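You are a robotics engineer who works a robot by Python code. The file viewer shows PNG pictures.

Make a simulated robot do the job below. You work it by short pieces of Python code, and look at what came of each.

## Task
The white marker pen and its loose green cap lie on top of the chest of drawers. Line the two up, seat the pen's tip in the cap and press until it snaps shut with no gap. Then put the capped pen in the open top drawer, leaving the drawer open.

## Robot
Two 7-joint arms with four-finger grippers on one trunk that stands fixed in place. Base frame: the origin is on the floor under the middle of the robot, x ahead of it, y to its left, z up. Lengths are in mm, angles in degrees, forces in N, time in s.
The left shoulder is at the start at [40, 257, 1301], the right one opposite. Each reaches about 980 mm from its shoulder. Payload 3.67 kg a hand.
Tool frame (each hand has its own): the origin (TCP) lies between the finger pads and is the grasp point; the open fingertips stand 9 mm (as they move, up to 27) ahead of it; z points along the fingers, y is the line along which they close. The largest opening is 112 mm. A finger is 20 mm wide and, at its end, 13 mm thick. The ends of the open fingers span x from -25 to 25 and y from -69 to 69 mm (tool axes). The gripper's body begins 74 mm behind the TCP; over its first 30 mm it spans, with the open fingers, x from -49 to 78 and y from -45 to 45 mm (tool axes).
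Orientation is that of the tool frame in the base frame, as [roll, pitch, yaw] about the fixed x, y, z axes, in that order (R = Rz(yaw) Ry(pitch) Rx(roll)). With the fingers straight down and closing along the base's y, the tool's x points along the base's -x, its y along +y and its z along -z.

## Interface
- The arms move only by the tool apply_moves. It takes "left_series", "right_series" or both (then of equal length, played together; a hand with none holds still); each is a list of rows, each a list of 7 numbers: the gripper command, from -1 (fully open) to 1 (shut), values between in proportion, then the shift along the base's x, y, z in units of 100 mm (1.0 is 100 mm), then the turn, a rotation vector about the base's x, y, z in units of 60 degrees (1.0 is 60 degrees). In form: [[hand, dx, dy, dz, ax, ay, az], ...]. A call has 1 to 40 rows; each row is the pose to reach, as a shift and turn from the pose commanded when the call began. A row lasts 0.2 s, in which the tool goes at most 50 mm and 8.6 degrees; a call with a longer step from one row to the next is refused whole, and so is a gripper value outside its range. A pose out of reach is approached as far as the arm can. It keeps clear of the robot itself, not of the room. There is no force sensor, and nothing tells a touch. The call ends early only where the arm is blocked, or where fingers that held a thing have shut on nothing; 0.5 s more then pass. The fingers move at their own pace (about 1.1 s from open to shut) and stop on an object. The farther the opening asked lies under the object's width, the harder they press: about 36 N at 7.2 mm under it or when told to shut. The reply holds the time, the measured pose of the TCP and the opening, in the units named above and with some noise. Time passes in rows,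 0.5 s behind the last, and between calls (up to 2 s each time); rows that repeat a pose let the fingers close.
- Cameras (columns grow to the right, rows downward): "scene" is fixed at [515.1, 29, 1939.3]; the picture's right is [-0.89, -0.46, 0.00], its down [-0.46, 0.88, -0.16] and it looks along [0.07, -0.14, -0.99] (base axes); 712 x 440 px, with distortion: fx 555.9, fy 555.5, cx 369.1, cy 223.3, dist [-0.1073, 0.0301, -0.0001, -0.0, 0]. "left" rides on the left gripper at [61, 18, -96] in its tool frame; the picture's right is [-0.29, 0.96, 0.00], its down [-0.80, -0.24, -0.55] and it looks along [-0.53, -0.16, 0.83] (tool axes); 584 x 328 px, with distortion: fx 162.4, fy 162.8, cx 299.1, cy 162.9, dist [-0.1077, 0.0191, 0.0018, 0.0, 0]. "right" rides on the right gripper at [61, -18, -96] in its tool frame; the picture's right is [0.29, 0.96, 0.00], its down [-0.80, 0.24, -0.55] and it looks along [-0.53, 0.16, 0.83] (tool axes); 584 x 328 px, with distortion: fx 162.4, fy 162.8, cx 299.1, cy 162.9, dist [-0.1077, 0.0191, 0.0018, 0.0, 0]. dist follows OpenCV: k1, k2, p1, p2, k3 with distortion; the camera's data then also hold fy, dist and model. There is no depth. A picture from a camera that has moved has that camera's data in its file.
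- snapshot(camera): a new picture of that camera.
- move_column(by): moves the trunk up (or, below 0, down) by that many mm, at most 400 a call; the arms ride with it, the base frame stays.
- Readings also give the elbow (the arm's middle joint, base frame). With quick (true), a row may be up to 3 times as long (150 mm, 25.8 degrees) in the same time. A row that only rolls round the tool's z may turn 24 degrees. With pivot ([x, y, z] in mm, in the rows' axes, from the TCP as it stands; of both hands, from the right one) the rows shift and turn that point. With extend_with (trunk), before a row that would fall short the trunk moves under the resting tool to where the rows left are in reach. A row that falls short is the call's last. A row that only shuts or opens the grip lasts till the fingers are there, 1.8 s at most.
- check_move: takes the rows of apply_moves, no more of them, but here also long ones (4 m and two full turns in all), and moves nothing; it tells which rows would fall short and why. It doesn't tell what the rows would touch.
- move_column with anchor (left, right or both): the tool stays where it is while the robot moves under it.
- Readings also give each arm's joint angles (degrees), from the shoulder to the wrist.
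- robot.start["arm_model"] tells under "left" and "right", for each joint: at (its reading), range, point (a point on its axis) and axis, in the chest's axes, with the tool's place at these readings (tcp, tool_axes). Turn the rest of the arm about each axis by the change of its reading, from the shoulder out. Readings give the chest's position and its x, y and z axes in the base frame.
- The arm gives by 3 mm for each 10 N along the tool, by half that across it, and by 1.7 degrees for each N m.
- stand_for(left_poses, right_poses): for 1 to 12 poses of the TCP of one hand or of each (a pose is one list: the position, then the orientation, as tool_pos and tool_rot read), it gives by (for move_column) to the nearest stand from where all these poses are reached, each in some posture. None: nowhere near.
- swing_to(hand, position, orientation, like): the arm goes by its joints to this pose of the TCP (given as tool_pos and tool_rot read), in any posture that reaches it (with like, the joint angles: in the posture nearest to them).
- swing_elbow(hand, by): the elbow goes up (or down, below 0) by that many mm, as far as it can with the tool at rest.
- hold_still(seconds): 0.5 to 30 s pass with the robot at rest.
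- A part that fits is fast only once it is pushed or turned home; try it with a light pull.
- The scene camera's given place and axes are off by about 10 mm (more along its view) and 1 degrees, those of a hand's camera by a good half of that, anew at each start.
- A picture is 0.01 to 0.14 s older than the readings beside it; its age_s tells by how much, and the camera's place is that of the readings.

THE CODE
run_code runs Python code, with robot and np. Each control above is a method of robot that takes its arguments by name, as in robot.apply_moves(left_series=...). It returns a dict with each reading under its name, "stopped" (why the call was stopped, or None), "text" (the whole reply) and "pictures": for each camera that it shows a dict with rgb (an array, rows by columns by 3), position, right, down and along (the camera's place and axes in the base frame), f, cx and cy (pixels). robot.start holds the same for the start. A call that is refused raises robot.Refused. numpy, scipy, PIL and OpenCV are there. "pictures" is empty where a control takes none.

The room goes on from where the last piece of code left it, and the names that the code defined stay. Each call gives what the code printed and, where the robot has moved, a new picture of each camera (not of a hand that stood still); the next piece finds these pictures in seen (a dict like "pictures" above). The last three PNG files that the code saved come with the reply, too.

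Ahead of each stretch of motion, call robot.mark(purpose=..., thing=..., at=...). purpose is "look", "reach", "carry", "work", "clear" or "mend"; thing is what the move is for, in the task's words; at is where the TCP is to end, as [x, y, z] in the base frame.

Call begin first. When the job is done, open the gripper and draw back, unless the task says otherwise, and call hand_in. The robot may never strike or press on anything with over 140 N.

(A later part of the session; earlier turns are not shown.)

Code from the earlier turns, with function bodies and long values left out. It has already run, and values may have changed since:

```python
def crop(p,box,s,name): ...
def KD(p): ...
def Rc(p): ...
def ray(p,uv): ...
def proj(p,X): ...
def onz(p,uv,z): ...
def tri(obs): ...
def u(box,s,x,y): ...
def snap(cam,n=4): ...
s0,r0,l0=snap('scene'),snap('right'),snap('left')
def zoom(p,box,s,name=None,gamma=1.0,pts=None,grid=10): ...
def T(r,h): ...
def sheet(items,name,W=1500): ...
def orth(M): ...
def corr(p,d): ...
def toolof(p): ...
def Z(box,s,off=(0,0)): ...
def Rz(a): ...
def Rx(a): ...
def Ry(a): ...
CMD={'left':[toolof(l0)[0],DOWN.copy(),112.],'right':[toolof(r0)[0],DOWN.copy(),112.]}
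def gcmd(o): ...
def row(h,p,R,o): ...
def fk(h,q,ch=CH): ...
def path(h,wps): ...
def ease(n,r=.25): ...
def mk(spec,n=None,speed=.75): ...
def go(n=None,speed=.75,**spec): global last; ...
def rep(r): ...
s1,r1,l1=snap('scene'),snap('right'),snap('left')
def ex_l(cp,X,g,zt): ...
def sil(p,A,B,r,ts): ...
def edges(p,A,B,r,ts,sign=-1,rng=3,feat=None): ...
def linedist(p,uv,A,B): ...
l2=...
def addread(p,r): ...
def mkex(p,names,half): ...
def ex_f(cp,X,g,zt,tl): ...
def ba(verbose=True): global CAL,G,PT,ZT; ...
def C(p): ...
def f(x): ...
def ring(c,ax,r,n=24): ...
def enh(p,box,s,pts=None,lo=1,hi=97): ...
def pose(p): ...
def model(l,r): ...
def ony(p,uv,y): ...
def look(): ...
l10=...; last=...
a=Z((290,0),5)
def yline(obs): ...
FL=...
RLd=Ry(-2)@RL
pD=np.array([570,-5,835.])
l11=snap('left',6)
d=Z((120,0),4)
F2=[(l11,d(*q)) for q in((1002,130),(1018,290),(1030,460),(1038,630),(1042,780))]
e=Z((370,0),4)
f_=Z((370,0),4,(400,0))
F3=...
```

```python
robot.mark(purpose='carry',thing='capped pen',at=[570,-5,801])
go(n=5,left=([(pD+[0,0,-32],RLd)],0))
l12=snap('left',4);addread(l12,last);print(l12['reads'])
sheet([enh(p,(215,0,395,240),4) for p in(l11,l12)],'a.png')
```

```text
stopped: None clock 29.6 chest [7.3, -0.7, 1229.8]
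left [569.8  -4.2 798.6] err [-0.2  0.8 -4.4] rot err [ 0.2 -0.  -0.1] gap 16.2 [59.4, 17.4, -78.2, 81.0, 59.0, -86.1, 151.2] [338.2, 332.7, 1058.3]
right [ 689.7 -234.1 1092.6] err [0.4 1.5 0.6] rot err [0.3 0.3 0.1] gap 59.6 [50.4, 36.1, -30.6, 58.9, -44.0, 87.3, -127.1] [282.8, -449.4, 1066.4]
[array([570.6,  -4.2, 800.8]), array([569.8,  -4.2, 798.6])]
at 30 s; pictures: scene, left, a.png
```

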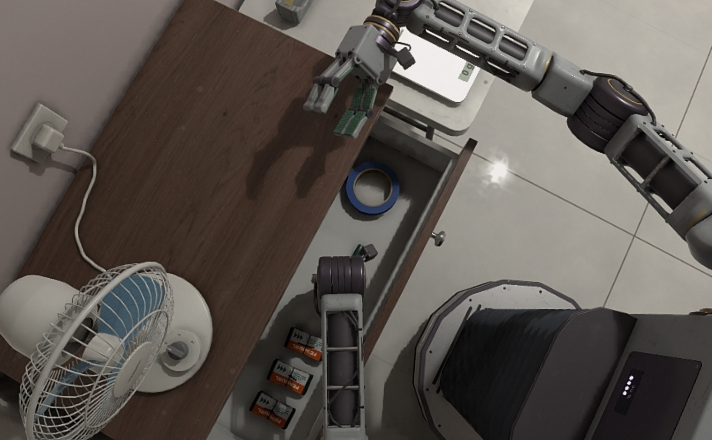

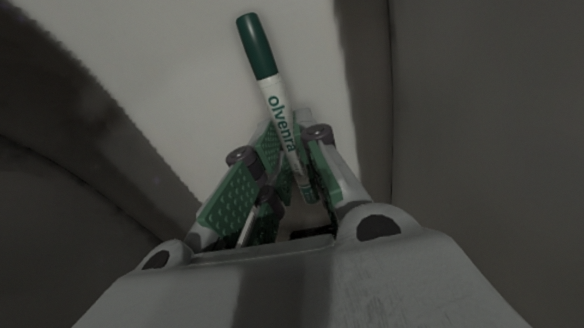

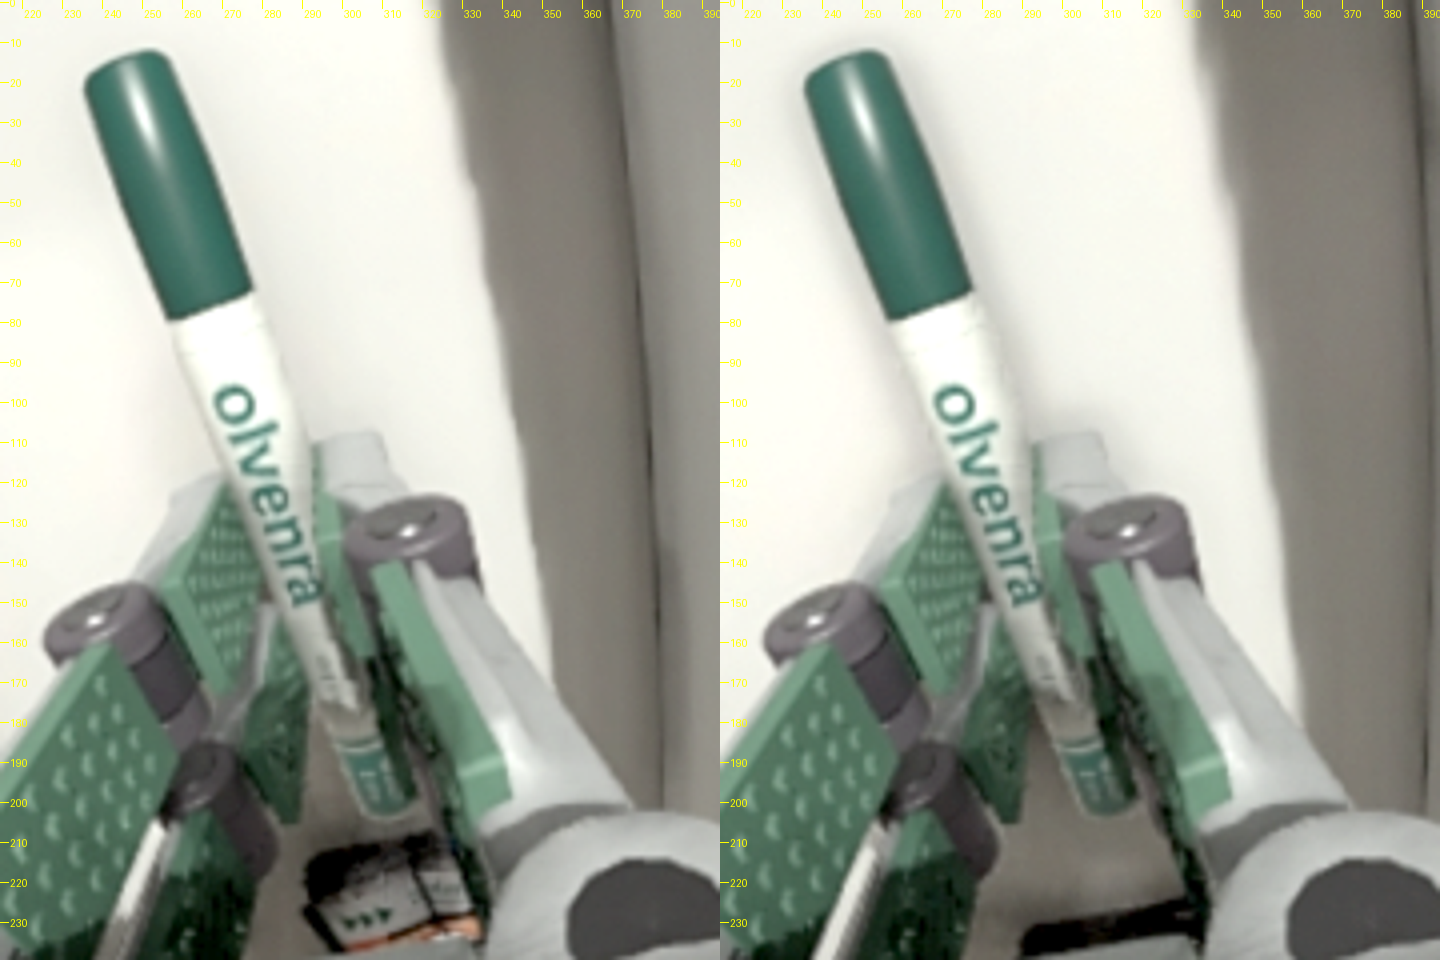

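```python
l12['d']=np.mean(l12['reads'],0)-l12['reads'][0]
g=Z((215,0),4,(720,0))
F4=[(l12,g(*q)) for q in((1418,130),(1426,290),(1430,460),(1429,630),(1425,760))]
print(yline(F2+F4)[0],yline(F2+F3+F4)[0],yline(F4+FL[:4])[0],yline(F2+F3+F4+FL[:4])[0])
print('shadow',yline([(l11,d(*q)) for q in((848,160),(893,420),(928,620))]+[(l12,g(*q)) for q in((1218,160),(1265,420),(1292,620))])[0])
```

```text
[486.5 763.9] [489.4 771.2] [495.1 783.4] [490.  772.2]
shadow [517.9 758.4]
at 30 s; pictures: none, as the robot has not moved
```

```python
robot.mark(purpose='carry',thing='capped pen',at=[570,-5,796])
go(n=2,left=([(pD+[0,0,-36.5],RLd)],0))
l13=snap('left',4);addread(l13,last);print(l13['reads'])
sheet([enh(p,(215,0,395,240),4) for p in(l12,l13)],'a.png')
```

```text
stopped: None clock 30.1 chest [7.1, -0.7, 1229.8]
left [569.9  -5.1 797.2] err [-0.1 -0.1 -1.3] rot err [ 0.3 -0.2 -0.1] gap 16.2 [59.3, 17.3, -78.4, 80.8, 58.7, -85.9, 151.2] [340.9, 333.0, 1061.4]
right [ 689.5 -234.2 1092.8] err [0.2 1.4 0.8] rot err [0.3 0.3 0.1] gap 59.6 [50.4, 36.1, -30.6, 58.8, -44.0, 87.3, -127.2] [282.8, -449.4, 1066.4]
[array([571.4,  -4.5, 799.2]), array([569.9,  -5.1, 797.2])]
at 30 s; pictures: scene, a.png
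```

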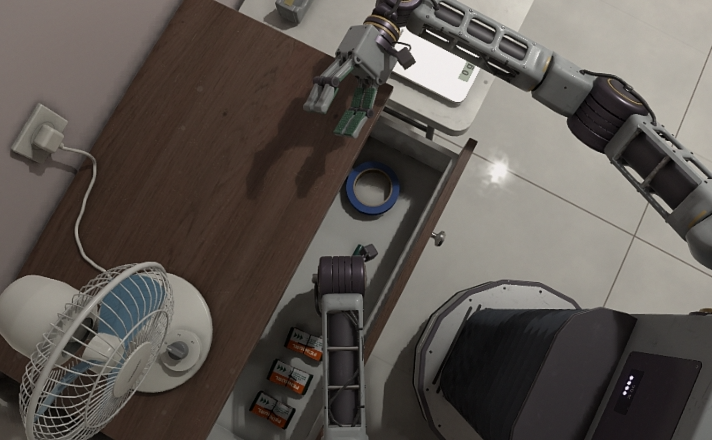

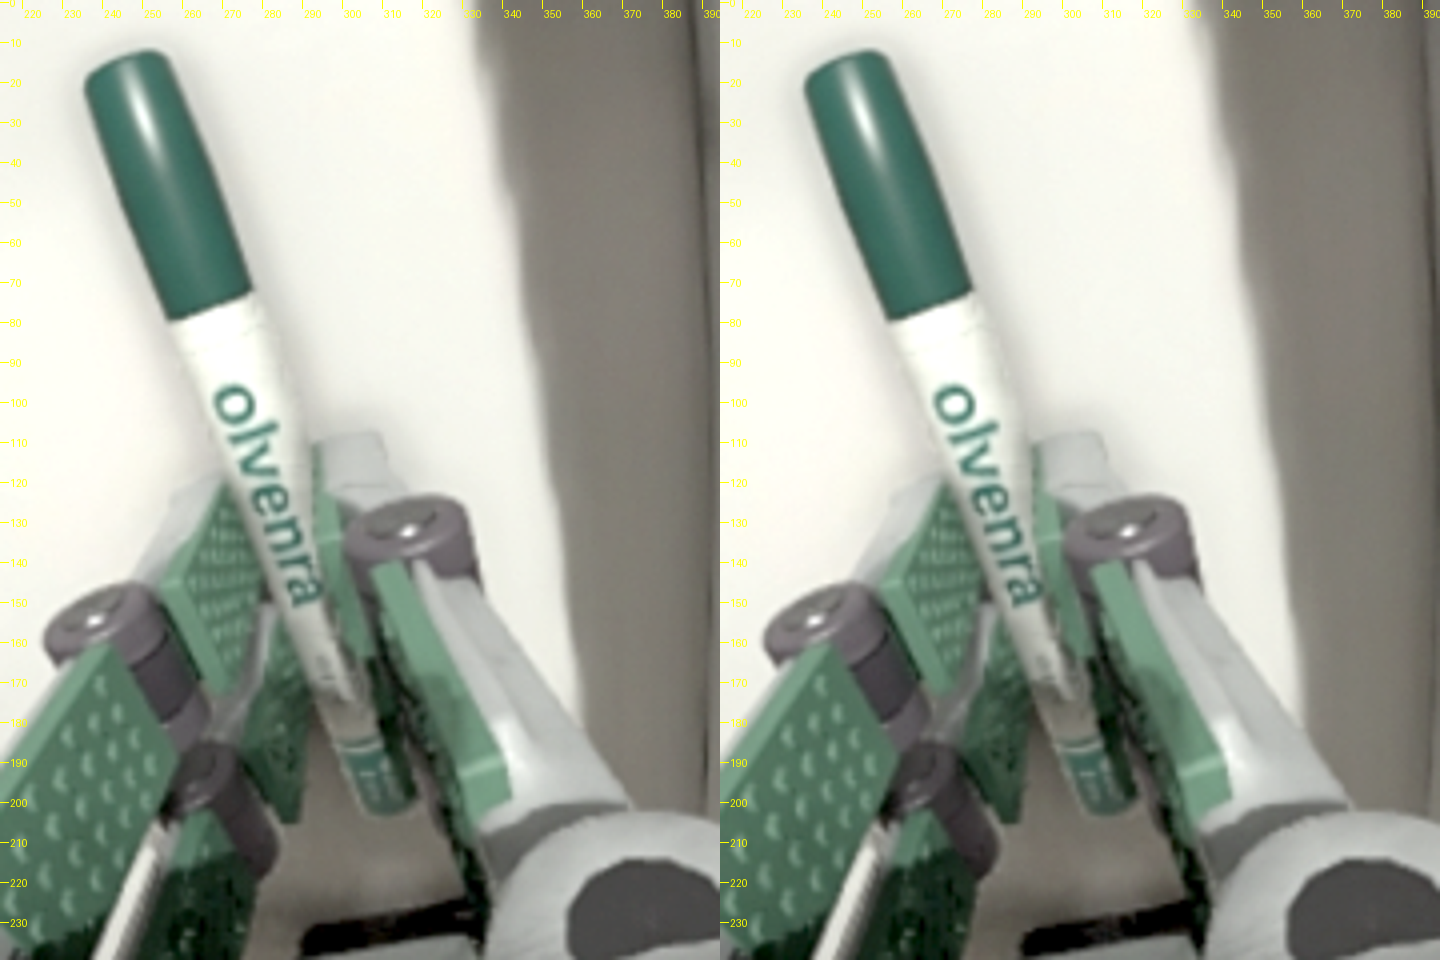

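```python
pE=np.array([545,90,1080.])
rows=mk(dict(left=([([570,-5,880],RLd),([570,-5,985],RLd),(pE,RLd)],38)),speed=.75)['left_series']
for r in rows:
    if CMD['left'][0][2]+r[3]*100>1000: r[0]=-1
pre=[[gcmd(38),0,0,.015,0,0,0]]
rr=[[-1,0,0,0,0,0,0]]*(len(rows)+1)
rr=[[gcmd(60),0,0,0,0,0,0]]+rr[1:]
t=robot.check_move(left_series=pre+rows,right_series=rr)['text'];print(t)
if 'short' not in t:
    robot.mark(purpose='clear',thing='capped pen',at=pE.tolist())
    last=robot.apply_moves(left_series=pre+rows,right_series=rr);CMD['left']=[pE,RLd,112];rep(last)
    s14=snap('scene');l14=snap('left')
    sheet([zoom(s0,(230,120,490,440),3,None,.7,grid=20),zoom(s14,(230,120,490,440),3,None,.7,grid=20)],'a.png',1600)
    zoom(s14,(320,235,385,315),12,'b.png',.7)
```

```text
every row is in reach
stopped: None clock 32.9 chest [7.5, -0.2, 1225.7]
left [ 543.8   89.8 1075.7] err [-1.2 -0.2 -4.3] rot err [-0.1 -0.1 -0.2] gap 112.0 [83.8, 35.2, -72.7, 102.6, 85.7, -103.3, 155.7] [344.1, 434.8, 1202.3]
right [ 689.7 -234.1 1093. ] err [0.4 1.5 1. ] rot err [0.  0.1 0. ] gap 111.7 [50.7, 36.2, -30.6, 59.0, -44.0, 87.3, -126.8] [285.9, -455.9, 1060.9]
at 33 s; pictures: scene, right, left, a.png, b.png
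```

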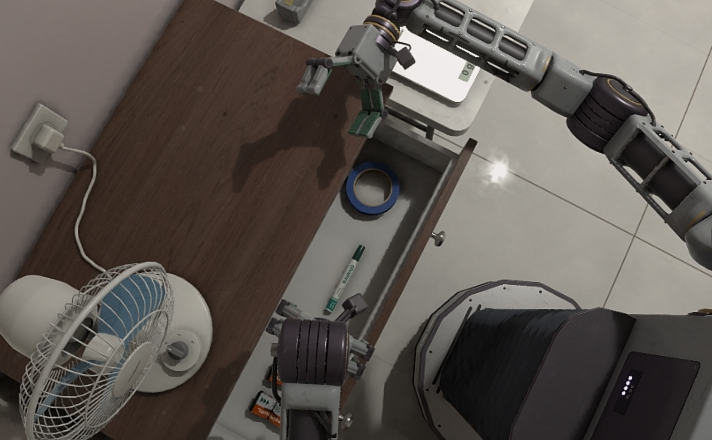

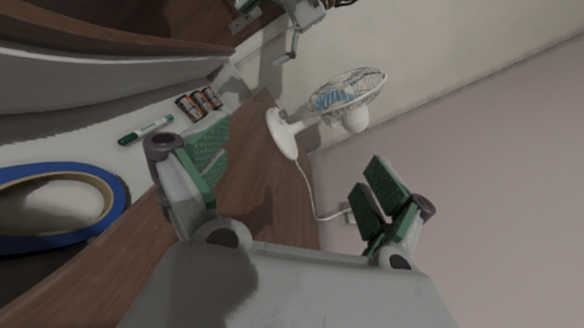

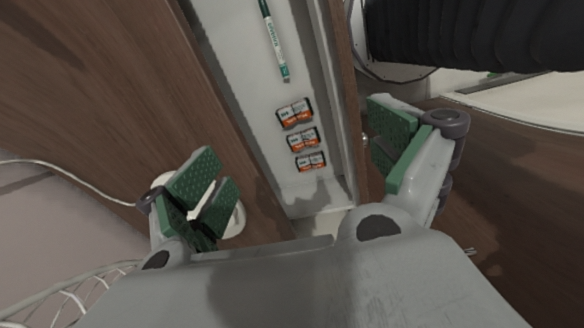

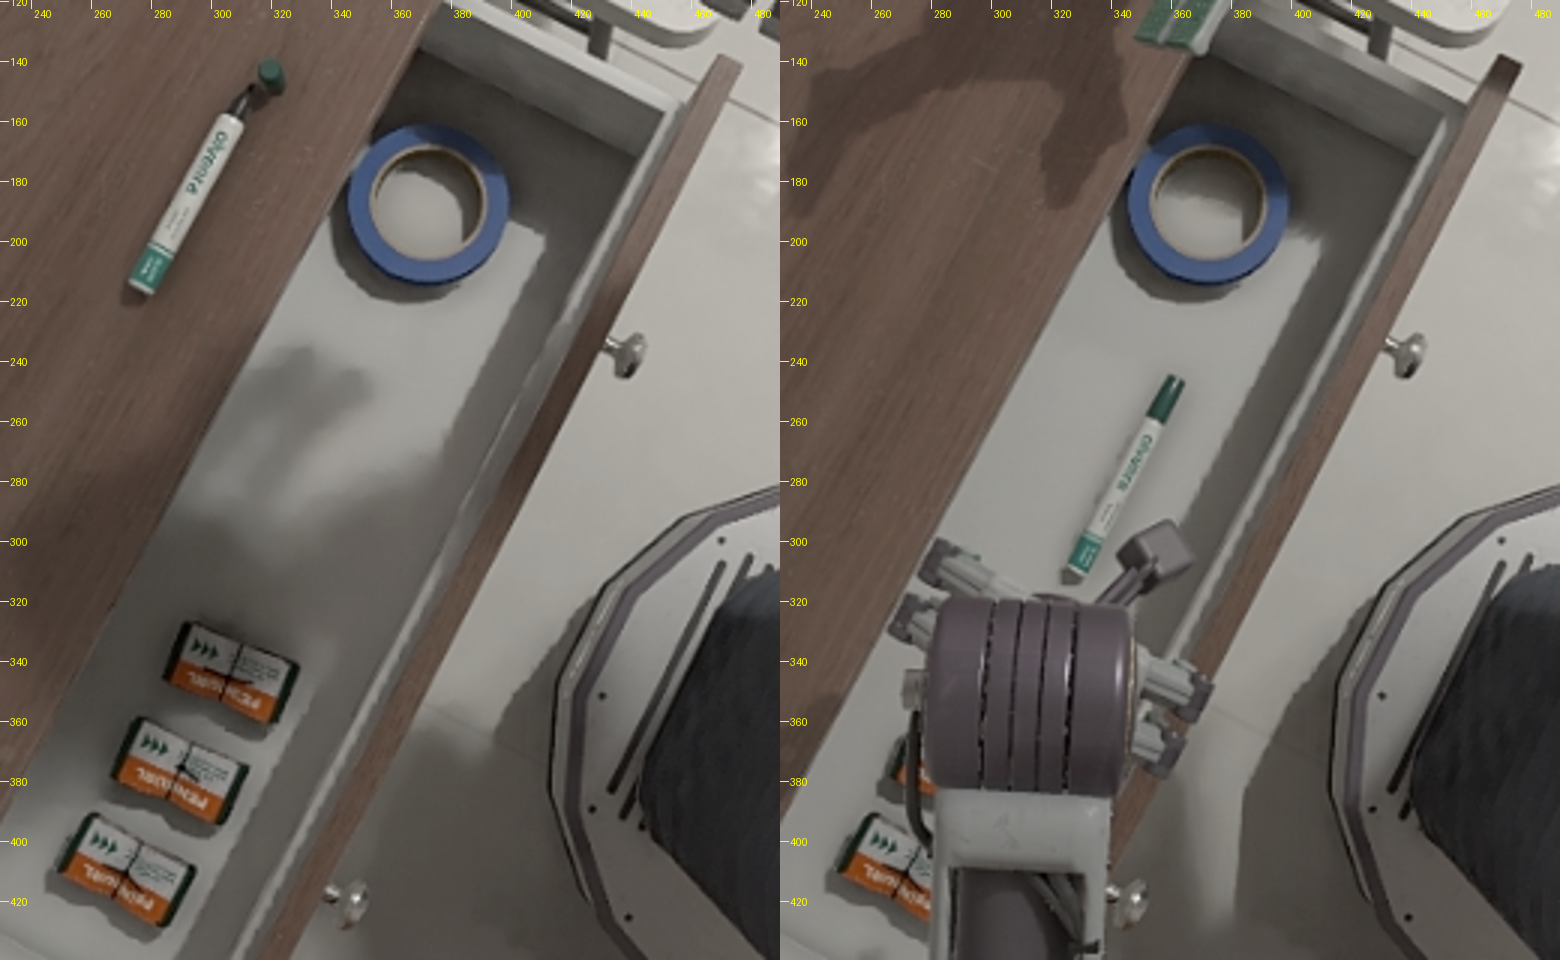

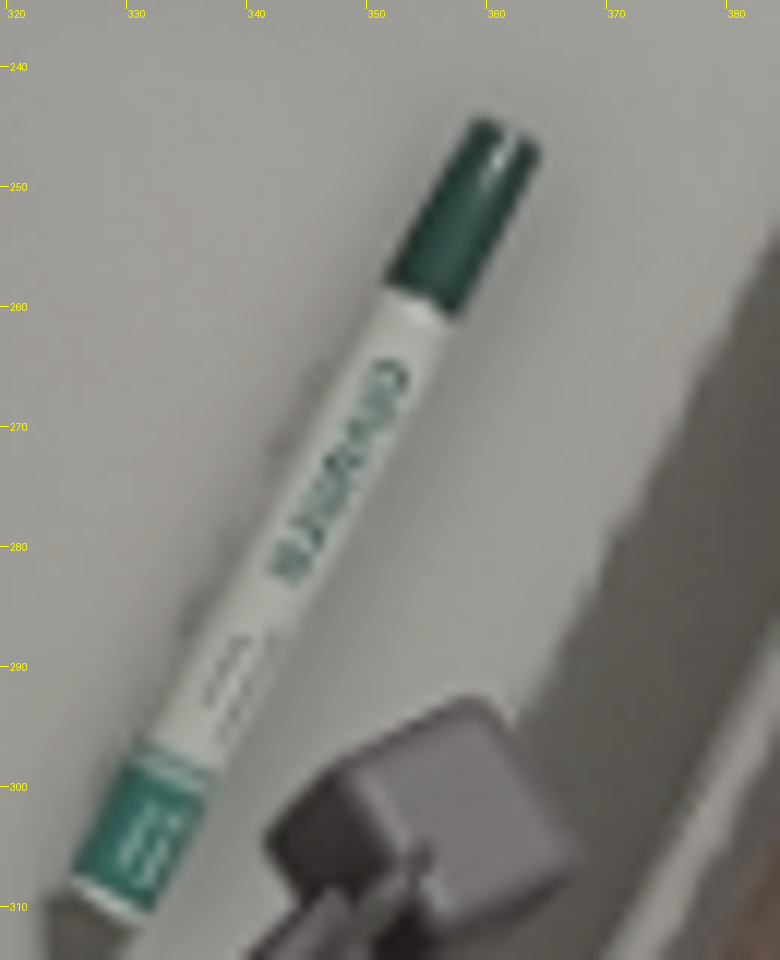

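Request:
hand_in()

```text
Handed in.
```

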